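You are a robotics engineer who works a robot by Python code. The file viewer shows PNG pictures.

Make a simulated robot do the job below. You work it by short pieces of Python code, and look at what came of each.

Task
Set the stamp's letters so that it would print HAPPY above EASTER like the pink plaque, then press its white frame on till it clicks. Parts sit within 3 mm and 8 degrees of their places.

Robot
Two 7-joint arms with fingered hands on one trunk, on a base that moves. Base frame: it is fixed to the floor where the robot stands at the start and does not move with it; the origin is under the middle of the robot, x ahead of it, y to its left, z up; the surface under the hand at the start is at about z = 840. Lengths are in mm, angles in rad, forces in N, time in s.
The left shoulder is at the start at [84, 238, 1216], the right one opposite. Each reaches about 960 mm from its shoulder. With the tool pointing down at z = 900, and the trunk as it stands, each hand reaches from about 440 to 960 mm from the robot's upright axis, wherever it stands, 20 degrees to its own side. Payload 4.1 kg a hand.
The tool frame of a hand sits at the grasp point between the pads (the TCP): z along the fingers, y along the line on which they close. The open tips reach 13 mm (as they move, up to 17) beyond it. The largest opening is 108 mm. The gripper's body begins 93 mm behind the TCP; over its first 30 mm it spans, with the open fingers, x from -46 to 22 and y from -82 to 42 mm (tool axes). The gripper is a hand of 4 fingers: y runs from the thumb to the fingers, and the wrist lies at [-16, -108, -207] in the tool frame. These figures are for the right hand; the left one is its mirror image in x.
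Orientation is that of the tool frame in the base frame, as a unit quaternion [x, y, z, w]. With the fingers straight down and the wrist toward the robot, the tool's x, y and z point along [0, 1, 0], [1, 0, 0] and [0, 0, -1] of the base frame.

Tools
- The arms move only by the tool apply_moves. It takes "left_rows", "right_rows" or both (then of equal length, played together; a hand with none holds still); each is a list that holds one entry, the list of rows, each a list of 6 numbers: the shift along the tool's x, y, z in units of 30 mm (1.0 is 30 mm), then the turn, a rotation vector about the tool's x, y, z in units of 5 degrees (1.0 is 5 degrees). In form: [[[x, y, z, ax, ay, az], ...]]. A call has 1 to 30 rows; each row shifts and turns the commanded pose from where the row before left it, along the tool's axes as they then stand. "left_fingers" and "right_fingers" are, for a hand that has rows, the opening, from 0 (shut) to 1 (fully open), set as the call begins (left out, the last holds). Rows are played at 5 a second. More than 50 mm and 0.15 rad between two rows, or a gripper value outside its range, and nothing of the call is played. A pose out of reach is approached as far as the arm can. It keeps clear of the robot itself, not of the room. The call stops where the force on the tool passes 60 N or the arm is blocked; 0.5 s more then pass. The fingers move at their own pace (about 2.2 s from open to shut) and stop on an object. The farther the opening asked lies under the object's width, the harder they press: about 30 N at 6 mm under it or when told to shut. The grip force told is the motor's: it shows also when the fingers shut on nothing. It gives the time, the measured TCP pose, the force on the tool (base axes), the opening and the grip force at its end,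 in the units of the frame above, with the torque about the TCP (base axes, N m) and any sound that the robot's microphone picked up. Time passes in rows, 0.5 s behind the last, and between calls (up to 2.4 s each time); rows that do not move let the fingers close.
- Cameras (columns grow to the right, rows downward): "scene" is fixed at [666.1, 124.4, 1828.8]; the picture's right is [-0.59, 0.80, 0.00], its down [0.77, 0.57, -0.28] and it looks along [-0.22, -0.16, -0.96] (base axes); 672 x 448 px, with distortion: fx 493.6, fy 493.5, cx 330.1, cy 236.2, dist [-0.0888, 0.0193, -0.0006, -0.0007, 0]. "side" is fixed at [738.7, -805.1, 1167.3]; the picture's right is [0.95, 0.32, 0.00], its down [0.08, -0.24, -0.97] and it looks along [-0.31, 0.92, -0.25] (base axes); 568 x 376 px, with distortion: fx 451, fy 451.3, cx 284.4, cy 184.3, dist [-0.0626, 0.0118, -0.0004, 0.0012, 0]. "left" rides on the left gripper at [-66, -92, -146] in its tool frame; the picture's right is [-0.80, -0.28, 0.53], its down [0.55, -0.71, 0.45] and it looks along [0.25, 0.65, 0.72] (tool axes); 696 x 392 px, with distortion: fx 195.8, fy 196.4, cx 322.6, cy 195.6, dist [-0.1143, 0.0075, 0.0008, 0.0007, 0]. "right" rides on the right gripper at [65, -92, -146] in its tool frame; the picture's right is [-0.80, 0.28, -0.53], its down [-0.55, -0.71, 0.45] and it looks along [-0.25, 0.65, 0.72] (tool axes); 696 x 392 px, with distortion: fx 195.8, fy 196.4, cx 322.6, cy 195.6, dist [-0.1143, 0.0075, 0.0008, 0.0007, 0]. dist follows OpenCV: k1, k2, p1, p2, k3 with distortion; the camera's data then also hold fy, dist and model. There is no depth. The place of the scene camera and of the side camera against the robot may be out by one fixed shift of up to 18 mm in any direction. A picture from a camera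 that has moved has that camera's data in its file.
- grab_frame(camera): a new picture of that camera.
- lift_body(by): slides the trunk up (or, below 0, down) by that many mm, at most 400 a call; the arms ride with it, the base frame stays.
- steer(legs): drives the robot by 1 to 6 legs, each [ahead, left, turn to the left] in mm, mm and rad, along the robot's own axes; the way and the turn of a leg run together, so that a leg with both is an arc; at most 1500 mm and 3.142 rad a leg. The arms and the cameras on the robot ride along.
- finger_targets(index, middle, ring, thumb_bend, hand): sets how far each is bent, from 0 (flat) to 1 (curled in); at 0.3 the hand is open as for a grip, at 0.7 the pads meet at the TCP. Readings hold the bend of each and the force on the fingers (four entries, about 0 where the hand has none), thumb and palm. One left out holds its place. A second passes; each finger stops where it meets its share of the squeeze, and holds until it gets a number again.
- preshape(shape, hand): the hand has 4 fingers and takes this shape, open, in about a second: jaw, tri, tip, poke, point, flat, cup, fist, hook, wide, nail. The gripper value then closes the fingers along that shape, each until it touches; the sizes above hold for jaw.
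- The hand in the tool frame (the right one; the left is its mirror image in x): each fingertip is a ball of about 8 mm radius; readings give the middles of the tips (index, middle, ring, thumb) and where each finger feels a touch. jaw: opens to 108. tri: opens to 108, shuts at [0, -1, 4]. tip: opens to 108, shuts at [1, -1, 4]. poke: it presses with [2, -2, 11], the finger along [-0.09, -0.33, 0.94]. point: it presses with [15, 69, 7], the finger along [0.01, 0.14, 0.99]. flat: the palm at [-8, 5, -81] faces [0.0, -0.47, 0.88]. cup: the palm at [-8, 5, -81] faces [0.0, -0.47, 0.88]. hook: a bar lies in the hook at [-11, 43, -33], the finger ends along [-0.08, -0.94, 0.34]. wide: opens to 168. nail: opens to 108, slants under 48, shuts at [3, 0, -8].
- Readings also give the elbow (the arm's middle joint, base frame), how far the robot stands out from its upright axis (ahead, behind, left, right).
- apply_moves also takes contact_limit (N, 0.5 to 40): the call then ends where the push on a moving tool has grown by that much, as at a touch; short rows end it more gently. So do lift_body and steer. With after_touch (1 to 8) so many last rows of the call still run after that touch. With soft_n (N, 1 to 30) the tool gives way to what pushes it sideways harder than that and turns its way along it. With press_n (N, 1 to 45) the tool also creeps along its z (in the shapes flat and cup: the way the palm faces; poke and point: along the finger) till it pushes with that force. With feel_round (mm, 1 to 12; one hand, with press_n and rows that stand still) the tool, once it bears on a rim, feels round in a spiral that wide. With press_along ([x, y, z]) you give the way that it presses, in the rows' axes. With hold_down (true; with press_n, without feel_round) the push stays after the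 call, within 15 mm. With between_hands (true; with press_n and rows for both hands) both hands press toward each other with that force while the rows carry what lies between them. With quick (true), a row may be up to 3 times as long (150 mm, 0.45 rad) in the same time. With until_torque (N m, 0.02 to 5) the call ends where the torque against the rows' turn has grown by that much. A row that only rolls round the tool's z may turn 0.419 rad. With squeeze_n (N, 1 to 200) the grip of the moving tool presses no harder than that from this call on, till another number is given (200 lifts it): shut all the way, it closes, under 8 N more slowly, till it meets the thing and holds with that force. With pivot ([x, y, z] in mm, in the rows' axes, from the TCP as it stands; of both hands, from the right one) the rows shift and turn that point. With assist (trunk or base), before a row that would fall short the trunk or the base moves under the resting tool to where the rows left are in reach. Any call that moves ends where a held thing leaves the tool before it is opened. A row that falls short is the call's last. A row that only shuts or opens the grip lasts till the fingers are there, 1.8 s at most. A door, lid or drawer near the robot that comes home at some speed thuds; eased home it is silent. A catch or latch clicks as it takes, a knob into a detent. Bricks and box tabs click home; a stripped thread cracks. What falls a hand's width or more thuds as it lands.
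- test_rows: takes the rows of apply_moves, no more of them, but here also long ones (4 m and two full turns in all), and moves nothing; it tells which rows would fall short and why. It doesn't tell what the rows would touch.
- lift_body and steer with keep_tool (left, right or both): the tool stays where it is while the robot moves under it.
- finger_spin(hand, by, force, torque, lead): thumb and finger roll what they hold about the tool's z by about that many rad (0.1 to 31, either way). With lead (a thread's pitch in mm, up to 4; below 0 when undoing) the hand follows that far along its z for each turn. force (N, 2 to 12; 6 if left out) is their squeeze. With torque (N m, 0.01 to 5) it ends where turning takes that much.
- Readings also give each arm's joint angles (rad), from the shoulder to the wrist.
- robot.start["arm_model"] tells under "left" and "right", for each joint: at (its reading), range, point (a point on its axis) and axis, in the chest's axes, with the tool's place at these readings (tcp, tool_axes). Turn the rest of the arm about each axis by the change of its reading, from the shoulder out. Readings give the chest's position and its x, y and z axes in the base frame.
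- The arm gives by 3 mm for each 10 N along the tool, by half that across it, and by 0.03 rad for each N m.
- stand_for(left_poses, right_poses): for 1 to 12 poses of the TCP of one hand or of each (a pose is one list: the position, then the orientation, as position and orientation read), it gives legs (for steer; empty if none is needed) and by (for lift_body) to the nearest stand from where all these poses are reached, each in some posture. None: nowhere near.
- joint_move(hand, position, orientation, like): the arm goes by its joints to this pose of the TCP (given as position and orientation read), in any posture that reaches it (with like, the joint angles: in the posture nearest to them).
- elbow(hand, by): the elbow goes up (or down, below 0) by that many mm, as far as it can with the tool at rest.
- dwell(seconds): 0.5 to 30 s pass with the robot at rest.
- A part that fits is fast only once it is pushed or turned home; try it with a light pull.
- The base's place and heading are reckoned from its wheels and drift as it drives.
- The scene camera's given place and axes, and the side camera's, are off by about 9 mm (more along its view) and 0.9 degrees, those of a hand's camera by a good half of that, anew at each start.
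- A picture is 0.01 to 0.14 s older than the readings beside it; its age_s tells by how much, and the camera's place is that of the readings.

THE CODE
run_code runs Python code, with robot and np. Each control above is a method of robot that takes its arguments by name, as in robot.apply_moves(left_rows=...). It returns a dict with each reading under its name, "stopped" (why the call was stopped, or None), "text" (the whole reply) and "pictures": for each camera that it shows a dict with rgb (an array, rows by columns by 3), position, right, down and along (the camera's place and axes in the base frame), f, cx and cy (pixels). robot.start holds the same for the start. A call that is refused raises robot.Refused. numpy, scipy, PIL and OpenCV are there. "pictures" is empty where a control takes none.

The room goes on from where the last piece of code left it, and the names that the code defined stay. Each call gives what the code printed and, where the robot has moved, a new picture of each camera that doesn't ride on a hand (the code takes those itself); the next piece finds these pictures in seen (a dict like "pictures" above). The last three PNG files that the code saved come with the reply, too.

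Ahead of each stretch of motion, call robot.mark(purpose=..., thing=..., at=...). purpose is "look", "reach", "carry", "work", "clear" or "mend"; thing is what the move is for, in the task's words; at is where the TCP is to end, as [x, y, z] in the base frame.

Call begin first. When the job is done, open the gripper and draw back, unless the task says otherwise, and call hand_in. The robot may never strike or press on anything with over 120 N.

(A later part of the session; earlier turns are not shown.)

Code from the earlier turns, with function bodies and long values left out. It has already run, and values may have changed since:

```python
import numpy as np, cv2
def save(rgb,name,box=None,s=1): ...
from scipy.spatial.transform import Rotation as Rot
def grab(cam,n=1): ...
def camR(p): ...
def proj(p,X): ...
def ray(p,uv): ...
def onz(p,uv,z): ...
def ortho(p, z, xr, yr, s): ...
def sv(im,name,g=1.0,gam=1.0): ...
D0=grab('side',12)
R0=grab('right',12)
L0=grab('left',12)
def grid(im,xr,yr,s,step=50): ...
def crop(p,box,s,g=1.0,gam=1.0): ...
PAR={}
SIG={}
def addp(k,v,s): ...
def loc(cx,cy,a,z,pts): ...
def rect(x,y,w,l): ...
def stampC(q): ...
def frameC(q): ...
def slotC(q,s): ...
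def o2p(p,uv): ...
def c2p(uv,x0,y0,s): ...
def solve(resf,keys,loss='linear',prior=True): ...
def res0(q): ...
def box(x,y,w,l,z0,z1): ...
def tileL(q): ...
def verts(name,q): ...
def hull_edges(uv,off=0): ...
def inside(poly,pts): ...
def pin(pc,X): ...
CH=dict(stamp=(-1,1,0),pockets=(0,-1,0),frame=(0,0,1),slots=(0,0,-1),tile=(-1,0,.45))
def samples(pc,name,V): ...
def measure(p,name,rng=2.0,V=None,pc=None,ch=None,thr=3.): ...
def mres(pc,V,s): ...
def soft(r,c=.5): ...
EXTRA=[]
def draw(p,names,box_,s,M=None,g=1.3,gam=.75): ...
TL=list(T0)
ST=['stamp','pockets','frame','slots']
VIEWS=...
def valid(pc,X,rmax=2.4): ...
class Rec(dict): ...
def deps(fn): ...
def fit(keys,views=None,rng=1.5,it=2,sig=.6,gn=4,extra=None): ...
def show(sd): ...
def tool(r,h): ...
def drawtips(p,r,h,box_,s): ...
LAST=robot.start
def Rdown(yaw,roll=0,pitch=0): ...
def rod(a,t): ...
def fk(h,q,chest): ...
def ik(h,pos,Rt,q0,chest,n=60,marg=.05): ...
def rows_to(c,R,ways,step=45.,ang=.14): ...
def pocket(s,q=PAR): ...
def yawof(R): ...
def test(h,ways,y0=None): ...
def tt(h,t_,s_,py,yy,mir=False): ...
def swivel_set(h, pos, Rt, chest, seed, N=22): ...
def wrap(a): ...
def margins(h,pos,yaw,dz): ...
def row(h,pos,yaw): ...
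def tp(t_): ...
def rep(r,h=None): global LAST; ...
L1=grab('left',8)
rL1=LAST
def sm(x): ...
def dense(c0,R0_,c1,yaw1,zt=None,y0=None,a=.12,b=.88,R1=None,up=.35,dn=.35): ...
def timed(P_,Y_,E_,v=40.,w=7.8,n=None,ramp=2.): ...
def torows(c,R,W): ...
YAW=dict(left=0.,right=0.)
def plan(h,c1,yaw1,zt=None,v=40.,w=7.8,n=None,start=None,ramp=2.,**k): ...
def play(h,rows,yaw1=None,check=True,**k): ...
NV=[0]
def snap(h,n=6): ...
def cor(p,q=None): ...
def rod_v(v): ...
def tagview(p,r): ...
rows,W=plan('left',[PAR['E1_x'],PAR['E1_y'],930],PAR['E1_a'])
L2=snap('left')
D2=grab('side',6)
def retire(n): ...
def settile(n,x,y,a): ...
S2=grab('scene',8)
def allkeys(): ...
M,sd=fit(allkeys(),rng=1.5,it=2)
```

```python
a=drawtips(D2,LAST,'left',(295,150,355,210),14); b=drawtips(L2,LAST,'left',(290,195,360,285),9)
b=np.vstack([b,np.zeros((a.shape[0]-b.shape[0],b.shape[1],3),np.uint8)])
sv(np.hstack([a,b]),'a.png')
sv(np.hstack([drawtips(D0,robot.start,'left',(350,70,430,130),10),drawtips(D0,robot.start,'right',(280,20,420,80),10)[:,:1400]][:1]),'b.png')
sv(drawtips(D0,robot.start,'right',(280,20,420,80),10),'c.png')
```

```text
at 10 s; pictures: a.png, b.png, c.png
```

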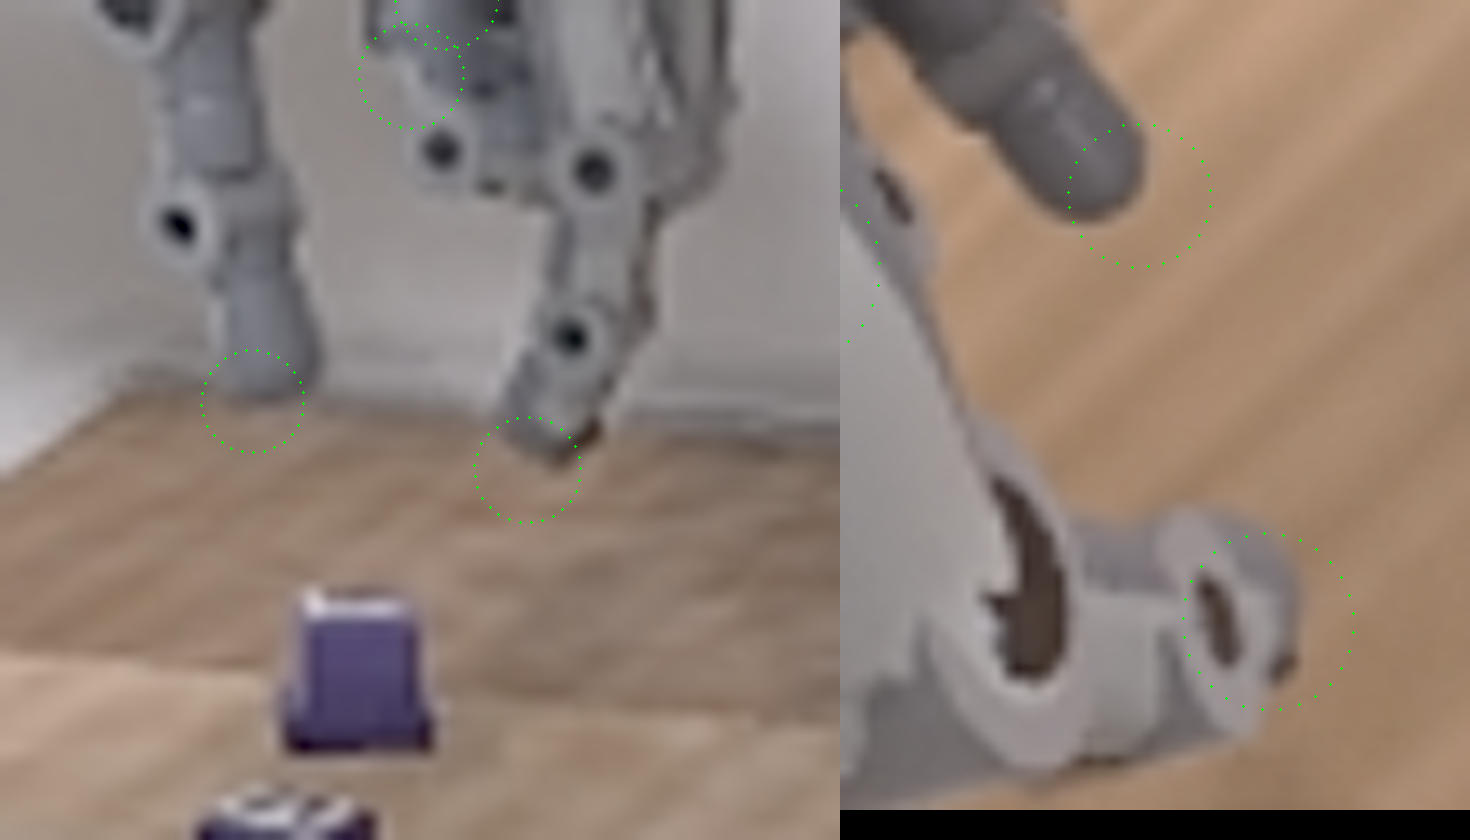

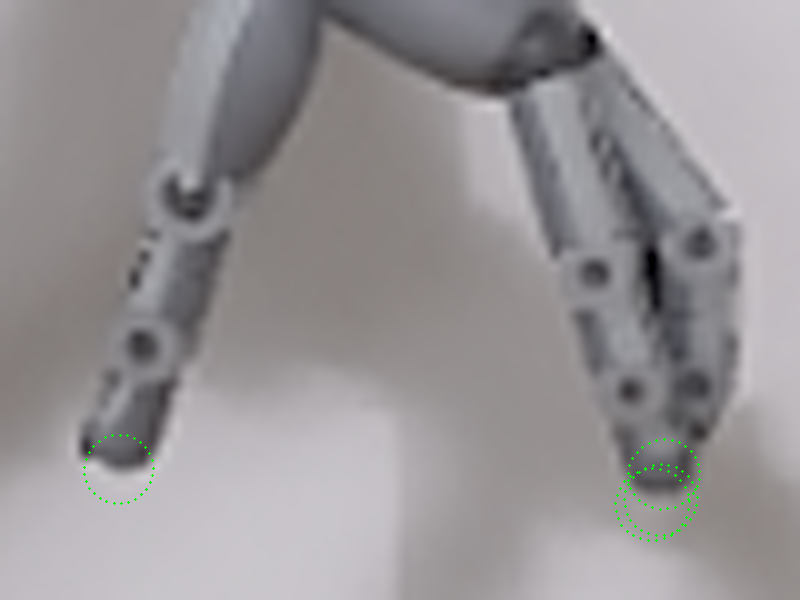

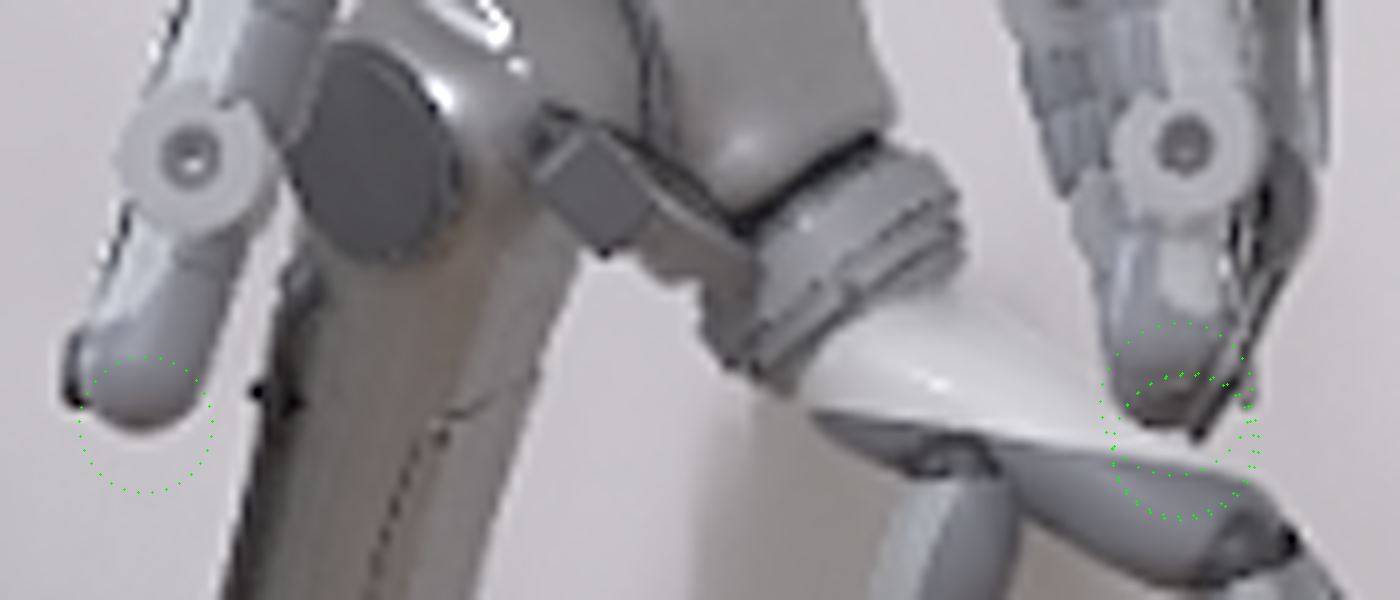

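```python
addp('tipd',3.5,3.5)
TIPS=[(L2,L2['r'],'left',0,c2p((245,165),290,195,9)),(D2,L2['r'],'left',0,c2p((543,415),295,150,14)),(D2,L2['r'],'left',3,c2p((272,355),295,150,14)),
      (D0,robot.start,'right',3,c2p((140,378),280,20,10)),(D0,robot.start,'left',3,c2p((125,435),350,70,10)),
      (R0,robot.start,'right',0,c2p((305,305),280,130,6)),(R0,robot.start,'right',1,c2p((386,364),280,130,6)),
      (L0,robot.start,'left',0,c2p((1168-720,318),240,130,6)),(L0,robot.start,'left',1,c2p((1090-720,376),240,130,6))]
def tipres(q):
    o=[]
    for p,r,h,i,uv in TIPS:
        c,R=tool(r,h); o.append((proj(cor(p,q),c+R@(np.array(r[h+'_fingertips'][i])-[0,0,q['tipd']]))-uv)/1.0)
    return np.concatenate(o)
EXTRA[:]=[tipres]
M,sd=fit(allkeys(),rng=1.5,it=2); show({k:v for k,v in sd.items() if k[0] in 'slrft' or k.startswith('E1_')}); print(tipres(PAR).round(1))
for h in('left','right'):
    Rc=np.array([[-.8,-.28,.53],[.55,-.71,.45],[.25,.65,.72]]) if h=='left' else np.array([[-.8,.28,-.53],[-.55,-.71,.45],[-.25,.65,.72]])
    print(h,np.array([PAR[f'{h}_t{i}'] for i in range(3)])@Rc)
sv(crop(D0,(90,295,250,376),8,1.3,.8),'a.png')
```

```text
scene_t0 -13.1 ± 2.39 | scene_r0 -0.48 ± 0.17 | scene_t1 11.52 ± 3.09 | scene_r1 -0.02 ± 0.13 | scene_t2 3.11 ± 2.21 | scene_r2 0.11 ± 0.1 | side_t0 6.74 ± 1.47 | side_r0 -0.09 ± 0.04 | side_t1 5.93 ± 2.07 | side_r1 0.01 ± 0.09 | side_t2 11.58 ± 1.74 | side_r2 -0.19 ± 0.05 | left_t0 -2.98 ± 1.17 | left_r0 0.45 ± 0.1 | left_t1 -0.16 ± 1.08 | left_r1 0.02 ± 0.09 | left_t2 1.35 ± 1.54 | left_r2 -0.15 ± 0.09 | right_t0 4.14 ± 1.36 | right_r0 0.65 ± 0.14 | right_t1 4.0 ± 1.21 | right_r1 0.3 ± 0.14 | right_t2 3.25 ± 1.66 | right_r2 0.04 ± 0.13 | sx 457.21 ± 0.64 | sy -79.98 ± 0.59 | sa -2.88 ± 0.1 | sz 883.83 ± 2.06 | sL 215.69 ± 0.43 | sW 100.08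 ± 0.22 | fx 576.28 ± 0.77 | fy -220.4 ± 0.69 | fa -2.92 ± 0.11 | fz 862.32 ± 2.08 | fL 214.38 ± 0.48 | fW 99.38 ± 0.26 | ft 2.29 ± 0.16 | E1_x 513.36 ± 0.63 | E1_y 72.37 ± 0.54 | E1_a -17.11 ± 0.98 | tw 20.13 ± 0.07 | tl 19.34 ± 0.12 | tf 25.89 ± 0.09 | th 20.59 ± 0.13 | tfh 4.89 ± 0.21 | st 5.36 ± 0.25 | tipd 5.86 ± 2.01 | 
[ 1.1  1.1 -0.7  0.4 -0.9 -0.   1.1 -1.2 -0.2  0.3 -0.   0.5  0.1 -0.8
  0.3 -0.2  0.3 -0.5]
left [ 2.63694777  1.82826899 -0.67988906]
right [-6.32273193  0.43156895  1.94974499]
at 10 s; pictures: a.png
```

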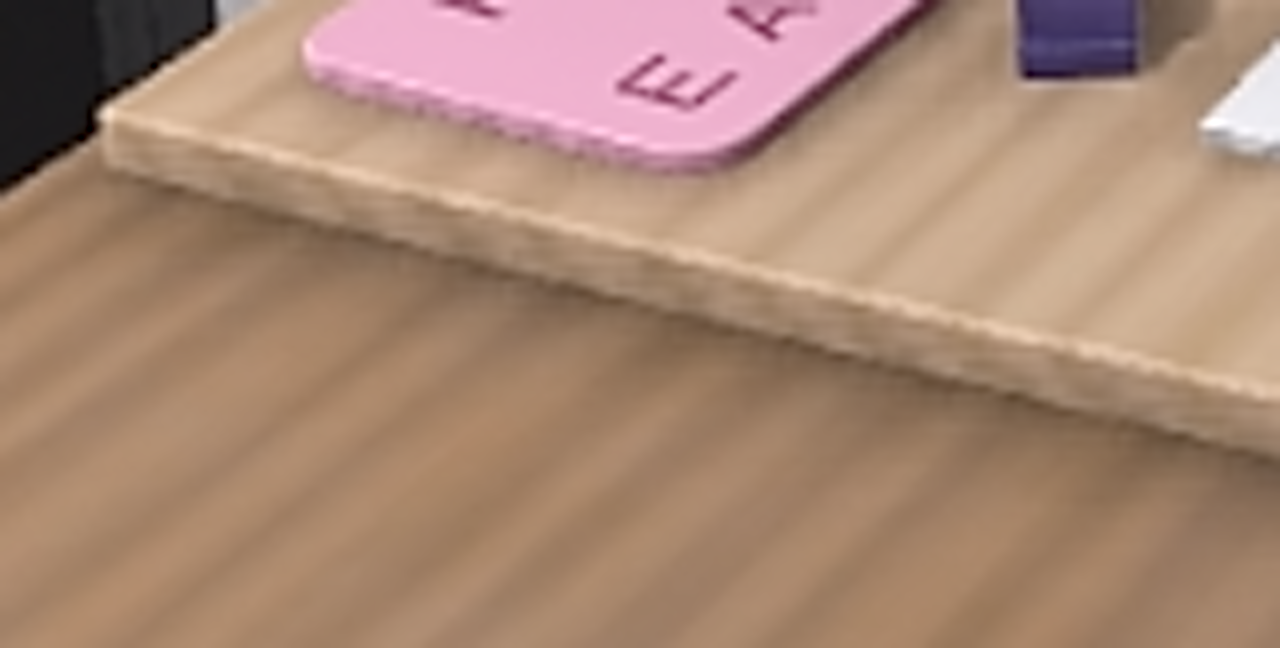

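```python
OFF=dict(left=np.array([1.,-1.,0]),right=np.array([-1.,-1.,0]))
def zb(): return PAR['fz']-PAR['ft']
def zgrasp(): return zb()+14.5+4-PAR['tipd']
def pickpose(h,n,k=0):
    yw=PAR[n+'_a']+k; return np.array([PAR[n+'_x'],PAR[n+'_y'],zgrasp()])-Rdown(yw)@OFF[h],yw
c1,yw=pickpose('left','E1'); print(c1,yw)
robot.mark(purpose='reach',thing='letter E',at=c1.tolist())
rows,W=plan('left',c1+[0,0,28],yw,zt=928,a=0,b=.8,dn=.7); print(len(rows))
r=play('left',rows,yw)
L3=snap('left'); D3=grab('side',6)
VIEWS.append((L3,ST+['E1','Y','H','K','L','R','P1','S']))
M,sd=fit(allkeys(),rng=2,it=2); show({k:v for k,v in sd.items() if k[:2] in ('sx','sy','sz','sa','fz','le','ti','E1')})
sv(draw(L3,VIEWS[-1][1],(260,30,600,392),4),'a.png'); sv(drawtips(D3,LAST,'left',(285,170,355,230),12),'b.png')
```

```text
[514.01868174  71.1184358  872.67096046] -17.113087218662223
4
t 11.4 stopped: None
  left [513.7  70.7 902.9] yaw -17.25 tilt [-0.12 -0.23] F [-0.2, -0.3, 0.6] w 35.1 g 0.0 
    q [0.19, 0.26, -0.717, 2.068, -0.002, -1.456, 0.552] el [169.3, 312.7, 976.1] 
    tips [[0.3, 24.7, 5.3], [9.4, -3.2, -50.9], [27.2, -8.4, -60.0], [1.9, -26.9, 2.4]] [0.0, 0.1, 0.0, 0.1, 0.0, 0.0]
  # left joints allow a turn about the tool's z of: [4.538, -0.873]
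left_t0 -2.72 ± 1.15 | left_r0 0.44 ± 0.09 | left_t1 -0.38 ± 1.06 | left_r1 -0.0 ± 0.08 | left_t2 1.26 ± 1.52 | left_r2 -0.18 ± 0.08 | sx 457.3 ± 0.63 | sy -79.72 ± 0.56 | sa -2.93 ± 0.09 | sz 884.38 ± 2.04 | fz 862.72 ± 2.06 | E1_x 513.38 ± 0.61 | E1_y 72.24 ± 0.51 | E1_a -16.92 ± 0.72 | E1o0_x 516.81 ± 0.61 | E1o0_y 127.42 ± 0.52 | E1o0_a -19.23 ± 0.54 | tipd 5.86 ± 2.01 |
at 11 s; pictures: scene, side, a.png, b.png
```

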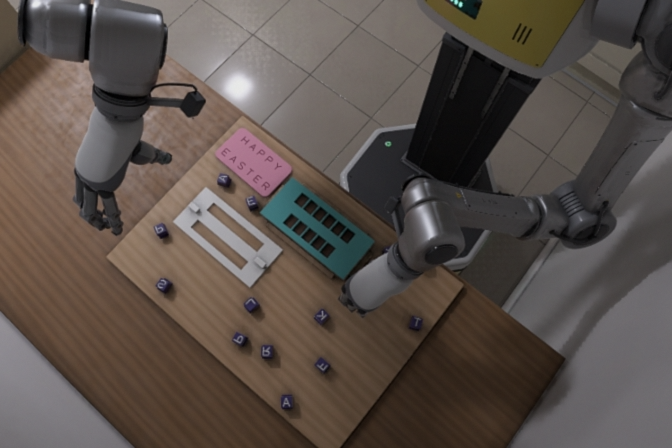

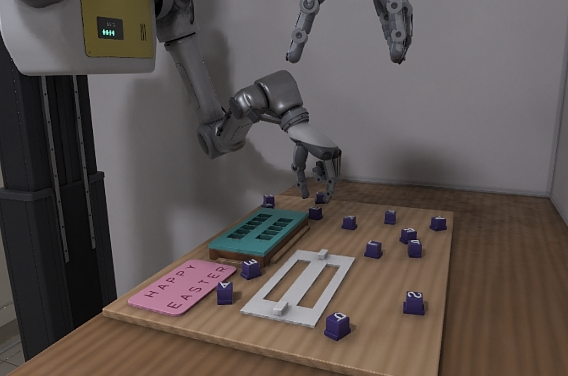

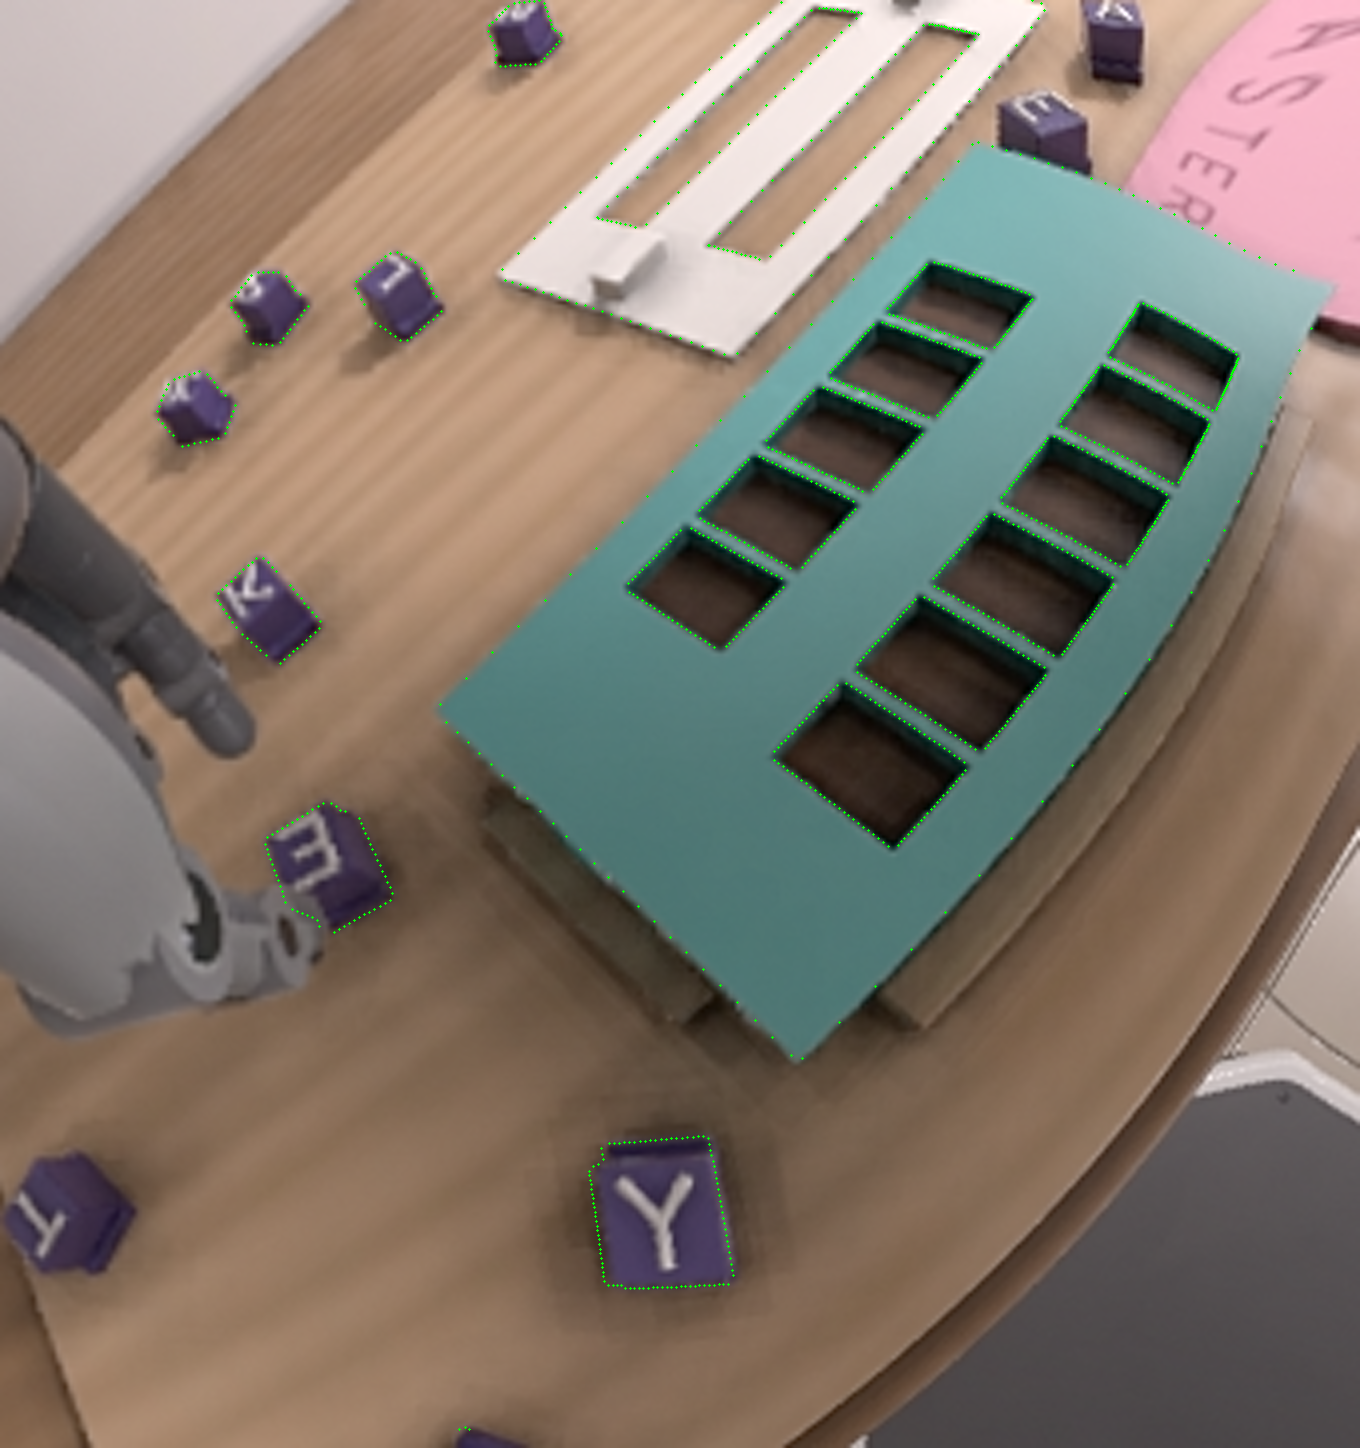

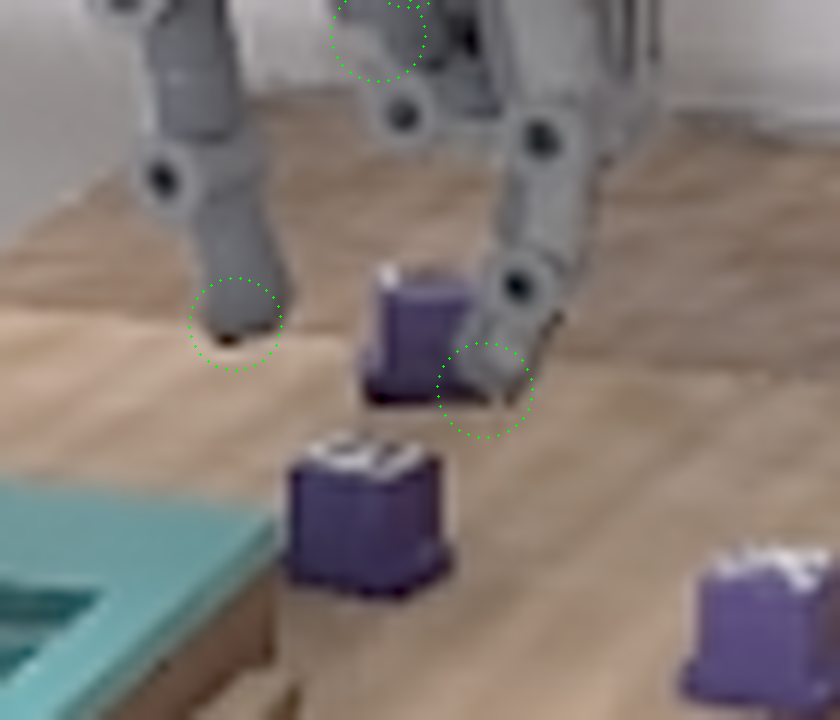

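```python
c1,yw=pickpose('left','E1'); print(c1,yw)
rows,W=plan('left',c1,yw,v=5,ramp=1); print(len(rows))
r=play('left',rows,yw,contact_limit=3)
L4=snap('left'); D4=grab('side',6)
sv(np.hstack([draw(L4,['E1'],(280,190,380,290),7),drawtips(D4,LAST,'left',(285,180,355,230),14)]),'b.png')
```

```text
[514.04470926  70.99042393 873.30784918] -16.918641230533105
7
t 13.1 stopped: None
  left [514.9  70.7 872.3] yaw -16.67 tilt [ 0.04 -0.25] F [0.0, 0.0, 0.3] w 35.1 g 0.1 
    q [0.162, 0.258, -0.726, 1.998, -0.028, -1.37, 0.559] el [158.6, 316.1, 973.3] 
    tips [[0.3, 24.7, 5.3], [9.4, -3.2, -50.9], [27.2, -8.4, -60.0], [1.9, -26.9, 2.4]] [0.0, 0.1, 0.0, 0.1, 0.0, 0.1]
  # left joints allow a turn about the tool's z of: [5.236, -0.873]
at 13 s; pictures: scene, side, b.png
```

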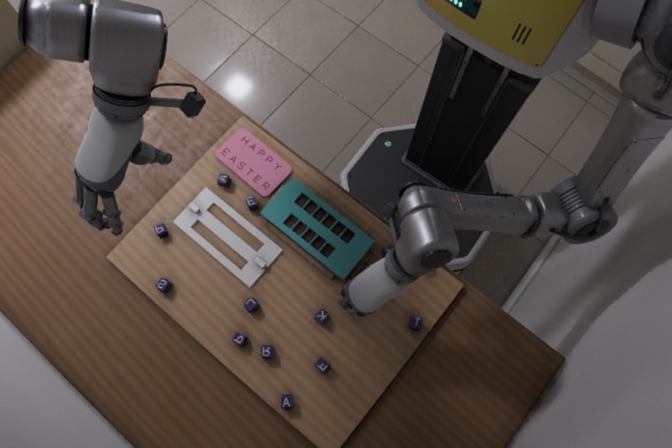

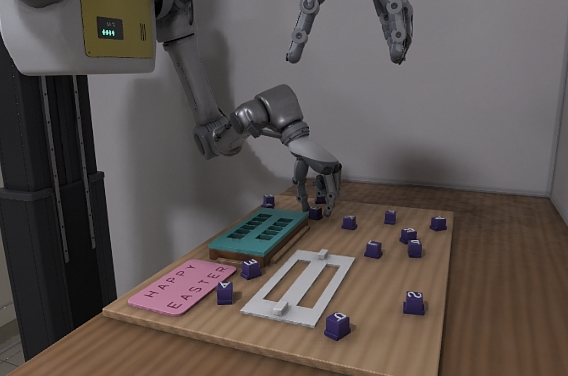

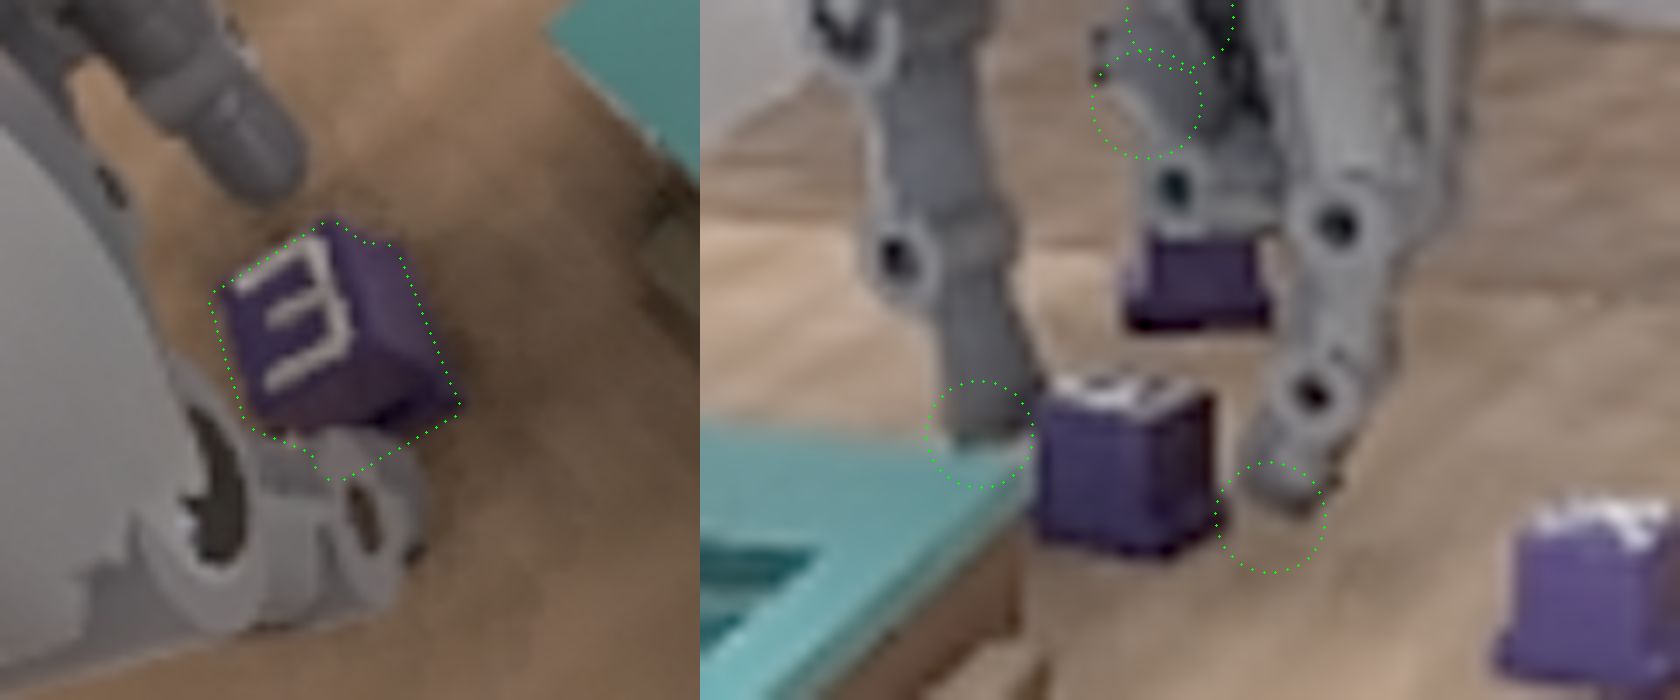

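```python
Z=[0.]*6
r=play('left',[Z],check=False,fingers=0.,squeeze_n=15)
print(r['text'])
L5=snap('left'); D5=grab('side',6)
sv(np.hstack([draw(L5,['E1'],(280,190,380,290),7),drawtips(D5,LAST,'left',(285,180,355,230),14)]),'b.png')
```

```text
t 14.8 stopped: None
  left [514.7  70.7 872.3] yaw -16.67 tilt [ 0.04 -0.25] F [-1.0, -0.9, 0.2] w 17.1 g 14.8 
    q [0.162, 0.258, -0.726, 2.0, -0.028, -1.372, 0.559] el [158.6, 316.1, 973.3] 
    tips [[-1.3, 11.6, 3.2], [9.3, -4.1, -55.8], [27.6, -7.3, -65.3], [0.4, -17.6, 2.0]] [13.5, 0.0, 0.0, 0.1, 13.6, 0.0]
  # left_touch: [[-0.6, 8.0, 3.8], -, -, [0.4, -11.4, 2.8]]
  # left joints allow a turn about the tool's z of: [5.236, -0.873]
t: 14.8
left_position: [514.7, 70.7, 872.3]
left_orientation: [0.802, 0.597, -0.002, 0.001]
left_ft_force: [-1.0, -0.9, 0.2]
left_mean force: [-0.09, 0.09, -0.02]
left_wrist_torque: [0.02, -0.01, 0.0]
left_gripper_width: 17.1
left_grip_force: 14.8
left_shape: tip
left_bend: [0.67, 0.96, 0.98, 0.62]
left_finger forces: [13.5, 0.0, 0.0, 0.1, 13.6, 0.0]
left_fingertips: [[-1.3, 11.6, 3.2], [9.3, -4.1, -55.8], [27.6, -7.3, -65.3], [0.4, -17.6, 2.0]]
left_touch: [[-0.6, 8.0, 3.8], -, -, [0.4, -11.4, 2.8]]
left_joint angles: [0.162, 0.258, -0.726, 2.0, -0.028, -1.372, 0.559]
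left_elbow: [158.6, 316.1, 973.3]
right_position: [632.4, -249.1, 1170.5]
right_orientation: [0.707, 0.707, 0.0, -0.002]
right_ft_force: [0.5, 0.6, 0.0]
right_mean force: [-0.09, -0.03, -0.1]
right_wrist_torque: [0.01, -0.02, 0.01]
right_gripper_width: 107.8
right_grip_force: 0.1
right_shape: jaw
right_bend: [0.3, 0.3, 0.3, 0.3]
right_finger forces: [0.0, 0.1, 0.1, 0.0, 0.0, 0.0]
right_fingertips: [[8.9, 60.2, 4.3], [-10.1, 62.1, 4.6], [-27.9, 62.4, -0.2], [-6.3, -61.0, 2.0]]
right_joint angles: [1.023, 1.141, -0.695, 1.855, -2.091, 1.426, -2.304]
right_elbow: [331.5, -528.6, 1319.5]
left joints allow a turn about the tool's z of: [5.236, -0.873]
trunk travel left (down, up): [-848.0, 92.0]
robot x, y, heading: [-6.2, -2.5, -0.001]
stands out: [715.0, 289.0, 387.0, 613.0]
chest position: [4.4, -1.2, 1341.3]
chest axes: [[1.0, 0.0, -0.0034], [0.0, 1.0, 0.001], [0.0034, -0.001, 1.0]]
at 15 s; pictures: scene, side, b.png
```

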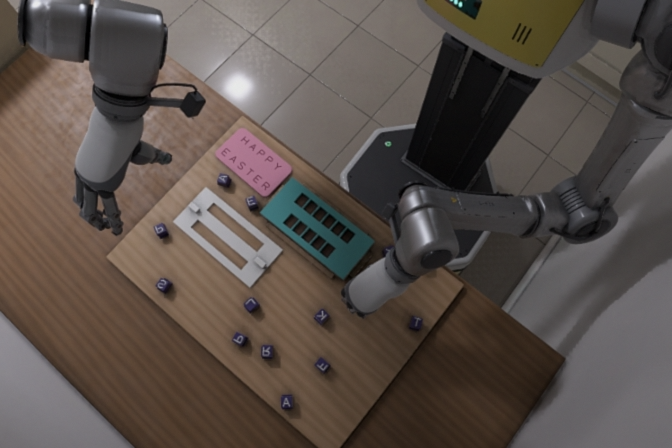

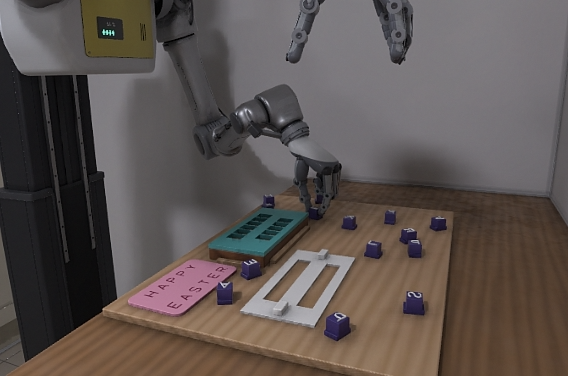

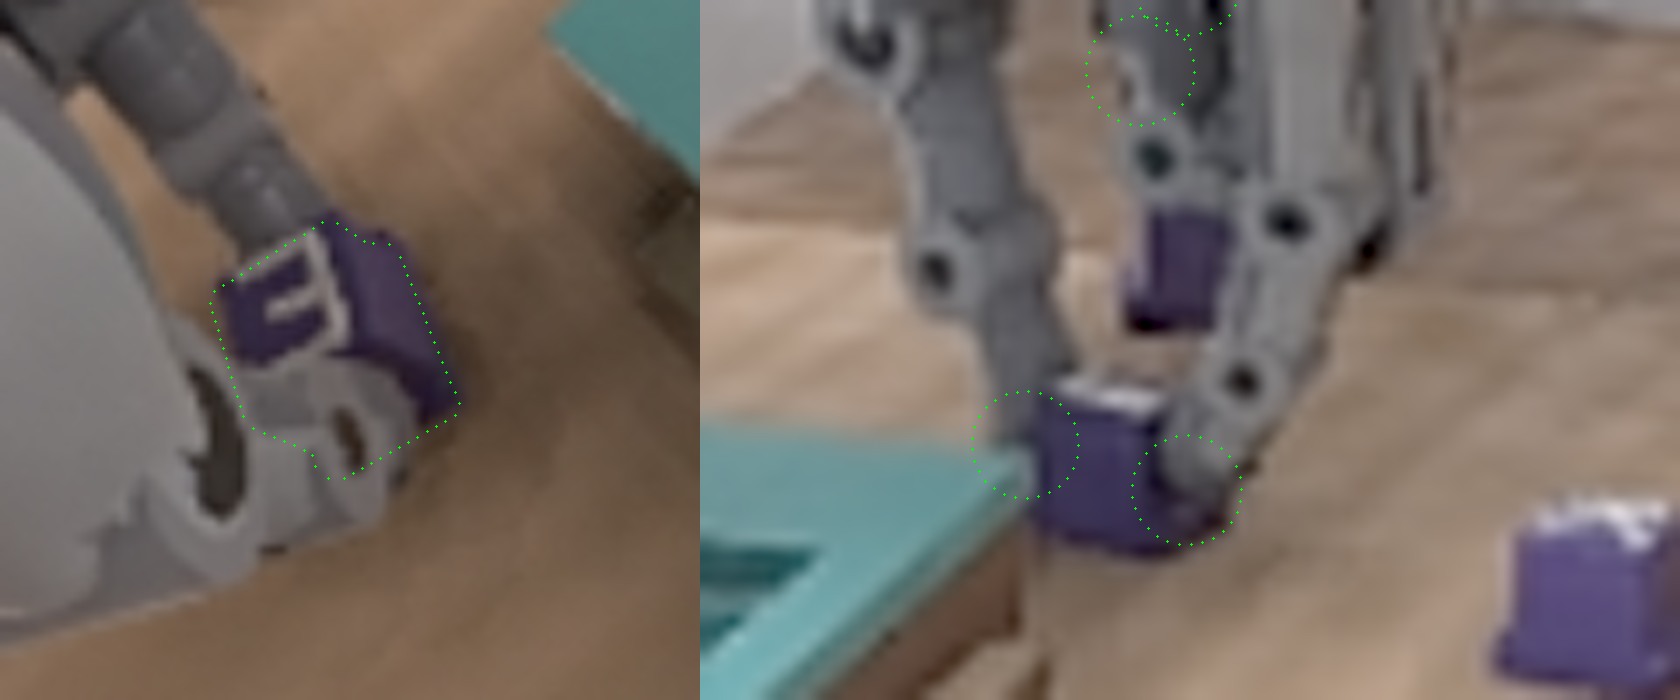

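```python
_verts=verts
VID={}
def toolpose(p,q):
    h=p['name']; d=p['id']; c,R=tool(p['r'],h); dR=rod_v(np.radians([q[f'{d}_r{i}'] for i in range(3)]))
    return c+np.array([q[f'{d}_t{i}'] for i in range(3)]),dR@R
RT=np.array([[0,1,0],[1,0,0],[0,0,-1.]])  # tile axes (x = glyph up) in the tool frame
def heldT(q,n): return np.array([q[f'{n}_t{i}'] for i in range(3)]),rod_v(np.radians([q[f'{n}_r{i}'] for i in range(3)]))@RT
def verts(name,q):
    if '@' in name:
        n,d=name.split('@'); c,R=toolpose(VID[d],q); t,Rh=heldT(q,n)
        return c+(t+tileL(q)@Rh.T)@R.T
    return _verts(name,q)
CH['held']=(0,-1,1)
_measure=measure
def measure(p,name,rng=2.0):
    if '@' in name or name in PLACED:
        s=_measure(p,name,rng,ch=CH['held'])
    else: s=_measure(p,name,rng)
    if s is not None and p.get('thumb') is not None:
        ok=np.ones(len(s),bool)
        for poly in ([p['thumb']] if '@' in name else [p['thumb'],p['hand']]): ok&=inside(poly,s[:,3:5])<-.5
        s=s[ok] if ok.any() else None
    return s
PLACED={}
def newheld(h,n,p):
    c,R=toolpose(p,PAR); t=R.T@(np.array([PAR[n+'_x'],PAR[n+'_y'],zb()])-c)
    rv=np.degrees(Rot.from_matrix(R.T@Rot.from_euler('z',PAR[n+'_a']+KK.get(n,0),degrees=True).as_matrix()@RT.T).as_rotvec())
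    for i in range(3): addp(f'h{n}_t{i}',t[i],[1,1.5,.4][i]); addp(f'h{n}_r{i}',rv[i],[3,1.5,2][i])
    return 'h'+n
KK={}
def vkeys(p): return [f"{p['id']}_{s}{i}" for s in 'tr' for i in range(3)]
def hkeys(n): return [f"{n}_{s}{i}" for s in 'tr' for i in range(3)]
THUMB=dict(left=c2p([(150,330),(200,340),(235,372),(300,362),(345,345),(400,380),(425,420),(410,490),(380,530),(230,590),(100,560)],280,190,7).astype(np.float32))
HAND=dict(left=c2p([(-200,-200),(130,-30),(200,20),(330,215),(400,235),(465,405),(400,490),(230,590),(-200,700)],280,190,7).astype(np.float32))
def masks(p): p['thumb']=THUMB[p['name']]; p['hand']=HAND[p['name']]; VID[p['id']]=p
near=['stamp','pockets','frame','slots','Y','K','L']
VIEWS.append((L4,near+['E1'])); masks(L5); VIEWS.append((L5,near[:]))
M,sd=fit(allkeys(),rng=1.5,it=2)
hn=newheld('left','E1',L5); print([round(PAR[k],2) for k in hkeys(hn)])
M,sd=fit(hkeys(hn),[(L5,[hn+'@'+L5['id']]),(D5,[hn+'@'+L5['id']])][:1],rng=2,it=3); show(sd)
for p in(L2,L3,L4,L5): print(p['r']['left_position'],toolpose(p,PAR)[0].round(2),[round(PAR[k],2) for k in vkeys(p)])
show({k:0 for k in('sx','sy','sz','sa','fz','ft','pa','pb','pp','pr','tw','tf','tl','th','tipd')})
sv(draw(L5,[hn+'@'+L5['id']],(295,210,355,270),14),'b.png')
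```

```text
[0.26, -1.88, 11.37, -0.17, 0.25, 0.37]
hE1_t0 -0.04 ± 0.21 | hE1_t1 -1.46 ± 0.42 | hE1_t2 11.42 ± 0.37 | hE1_r0 0.46 ± 1.87 | hE1_r1 0.71 ± 0.92 | hE1_r2 0.73 ± 0.98 | 
[516.2, 128.7, 930.2] [516.45 128.39 930.98] [0.25, -0.31, 0.78, 0.14, 0.01, -0.02]
[513.7, 70.7, 902.9] [513.18  69.7  902.94] [-0.52, -1.0, 0.04, 0.01, -0.0, -0.02]
[514.9, 70.7, 872.3] [514.98  71.23 872.13] [0.08, 0.53, -0.17, 0.06, 0.11, -0.01]
[514.7, 70.7, 872.3] [514.77  71.15 871.95] [0.07, 0.45, -0.35, 0.04, 0.12, -0.02]
sx 457.0 ± 0 | sy -80.04 ± 0 | sz 884.28 ± 0 | sa -2.93 ± 0 | fz 862.23 ± 0 | ft 1.64 ± 0 | pa 26.81 ± 0 | pb 20.8 ± 0 | pp 23.74 ± 0 | pr 24.08 ± 0 | tw 19.92 ± 0 | tf 25.77 ± 0 | tl 19.24 ± 0 | th 20.31 ± 0 | tipd 5.75 ± 0 |
at 15 s; pictures: b.png
```

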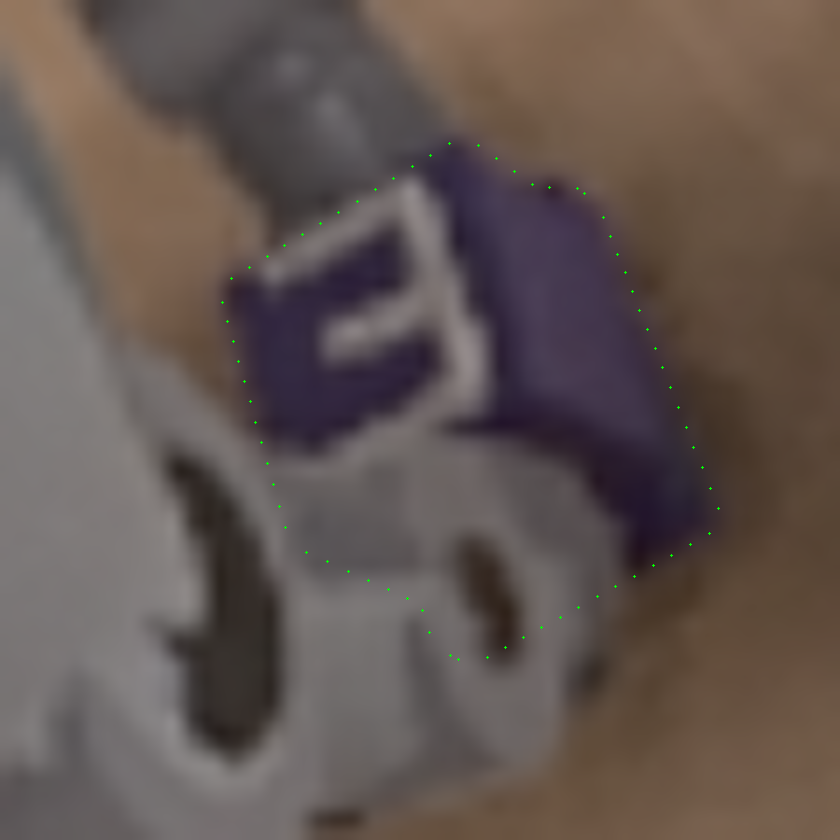

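```python
for k in SIG:
    if k[0]=='v' and '_t' in k: SIG[k]=.6
def snap(h,n=6):
    p=grab(h,n); p['id']='v%d'%NV[0]; NV[0]+=1; p['r']={k:v for k,v in LAST.items() if k!='pictures'}; VID[p['id']]=p
    for i in range(3): addp(f"{p['id']}_t{i}",0,.6); addp(f"{p['id']}_r{i}",0,.15)
    return p
def placepose(n,slot,gap,level=1.):
    # tool pose that puts the held tile's bottom `gap` above the stamp's top, upright
    t,Rh=heldT(PAR,'h'+n); rv=np.radians([PAR[f'h{n}_r0']*level,PAR[f'h{n}_r1']*level,PAR[f'h{n}_r2']])
    Rt=Rot.from_euler('z',PAR['sa']+KK.get(n,0),degrees=True).as_matrix()
    R=Rt@(rod_v(rv)@RT).T
    return pocket(slot)+[0,0,gap]-R@t,R
ON=[t_ for t_ in TL]
def obstacles(skip=()):
    O=[('stamp',PAR['sx'],PAR['sy'],PAR['sa'],50,108,PAR['sz'])]
    for n in ON:
        if n not in skip: O.append((n,PAR[n+'_x'],PAR[n+'_y'],PAR[n+'_a'],10,10,zb()+22.5))
    for n,s in PLACED.items():
        if n not in skip: p_=pocket(s); O.append((n,p_[0],p_[1],PAR['sa'],10,10,PAR['sz']+17))
    for s in(1,-1):
        k=loc(PAR['fx'],PAR['fy'],PAR['fa'],0,[0,s*PAR['ky']]); O.append(('knob',k[0],k[1],PAR['fa'],6,12,PAR['fz']+12))
    return O
def clearance(h,W,held=None,skip=(),half=18):
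    pts=[(np.array([0,s*(half+7),3.-PAR['tipd']]),7.5) for s in(1,-1)]
    if held: pts+=[(np.array([x,y,11.5]),0) for x in(-10,0,10) for y in(-14,0,12)]
    W=[tool(LAST,h)]+list(W); best={}
    for k,((a,Ra),(b,Rb)) in enumerate(zip(W[:-1],W[1:])):
        for u in np.linspace(0,1,6):
            for t,rad in pts:
                X=(a+Ra@t)*(1-u)+(b+Rb@t)*u
                for n,x,y,an,hx,hy,zt in obstacles(skip):
                    l_=loc(0,0,-an,0,X[:2]-[x,y])[:2]; d=np.r_[np.maximum(abs(l_)-[hx,hy],0),max(X[2]-zt,0)]
                    d=np.linalg.norm(d)-rad
                    if d<best.get(n,(15,))[0]: best[n]=(round(d,1),k)
    return best
c1,R1=placepose('E1','E_2',4,level=0); yw=yawof(R1); print(c1,yw)
rows,W=plan('left',c1,yw,zt=922,a=.2,b=.88,v=30,up=.4); print(len(rows),clearance('left',W,True,['E1'],10))
robot.mark(purpose='carry',thing='letter E',at=(c1-[0,0,10]).tolist())
ON.remove('E1')
r=play('left',rows,yw)
L6=snap('left'); masks(L6); D6=grab('side',6)
nm='hE1@'+L6['id']
M,sd=fit(vkeys(L6),[(L6,['stamp','pockets','frame','slots'])],rng=2,it=2); show(sd)
sv(draw(L6,['stamp','pockets',nm],(270,150,450,330),7),'a.png'); sv(draw(D6,[nm],(235,190,305,245),14),'b.png')
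```

```text
[436.23139822 -43.26225314 899.69611921] -2.197651514904873
9 {'stamp': (np.float64(3.9), 8)}
t 17.1 stopped: None
  left [436.6 -41.5 900.1] yaw -2.59 tilt [0.25 0.24] F [-0.4, 0.4, 1.0] w 16.1 g 15.4 
    q [0.237, 0.105, -1.096, 1.988, -0.332, -1.702, 1.052] el [175.6, 243.5, 971.6] 
    tips [[-1.4, 12.9, 4.4], [9.1, -1.6, -64.6], [26.2, -4.2, -70.5], [0.5, -17.0, 3.4]] [13.6, 0.0, 0.0, 0.0, 13.7, 0.1]
  # left_touch: [[-1.7, 8.1, 3.6], -, -, [0.0, -12.1, 3.4]]
  # left joints allow a turn about the tool's z of: [5.76, -0.524]
v7_t0 0.77 ± 0.09 | v7_t1 1.05 ± 0.05 | v7_t2 -0.89 ± 0.16 | v7_r0 -0.12 ± 0.05 | v7_r1 0.11 ± 0.05 | v7_r2 0.02 ± 0.03 |
at 17 s; pictures: scene, side, a.png, b.png
```

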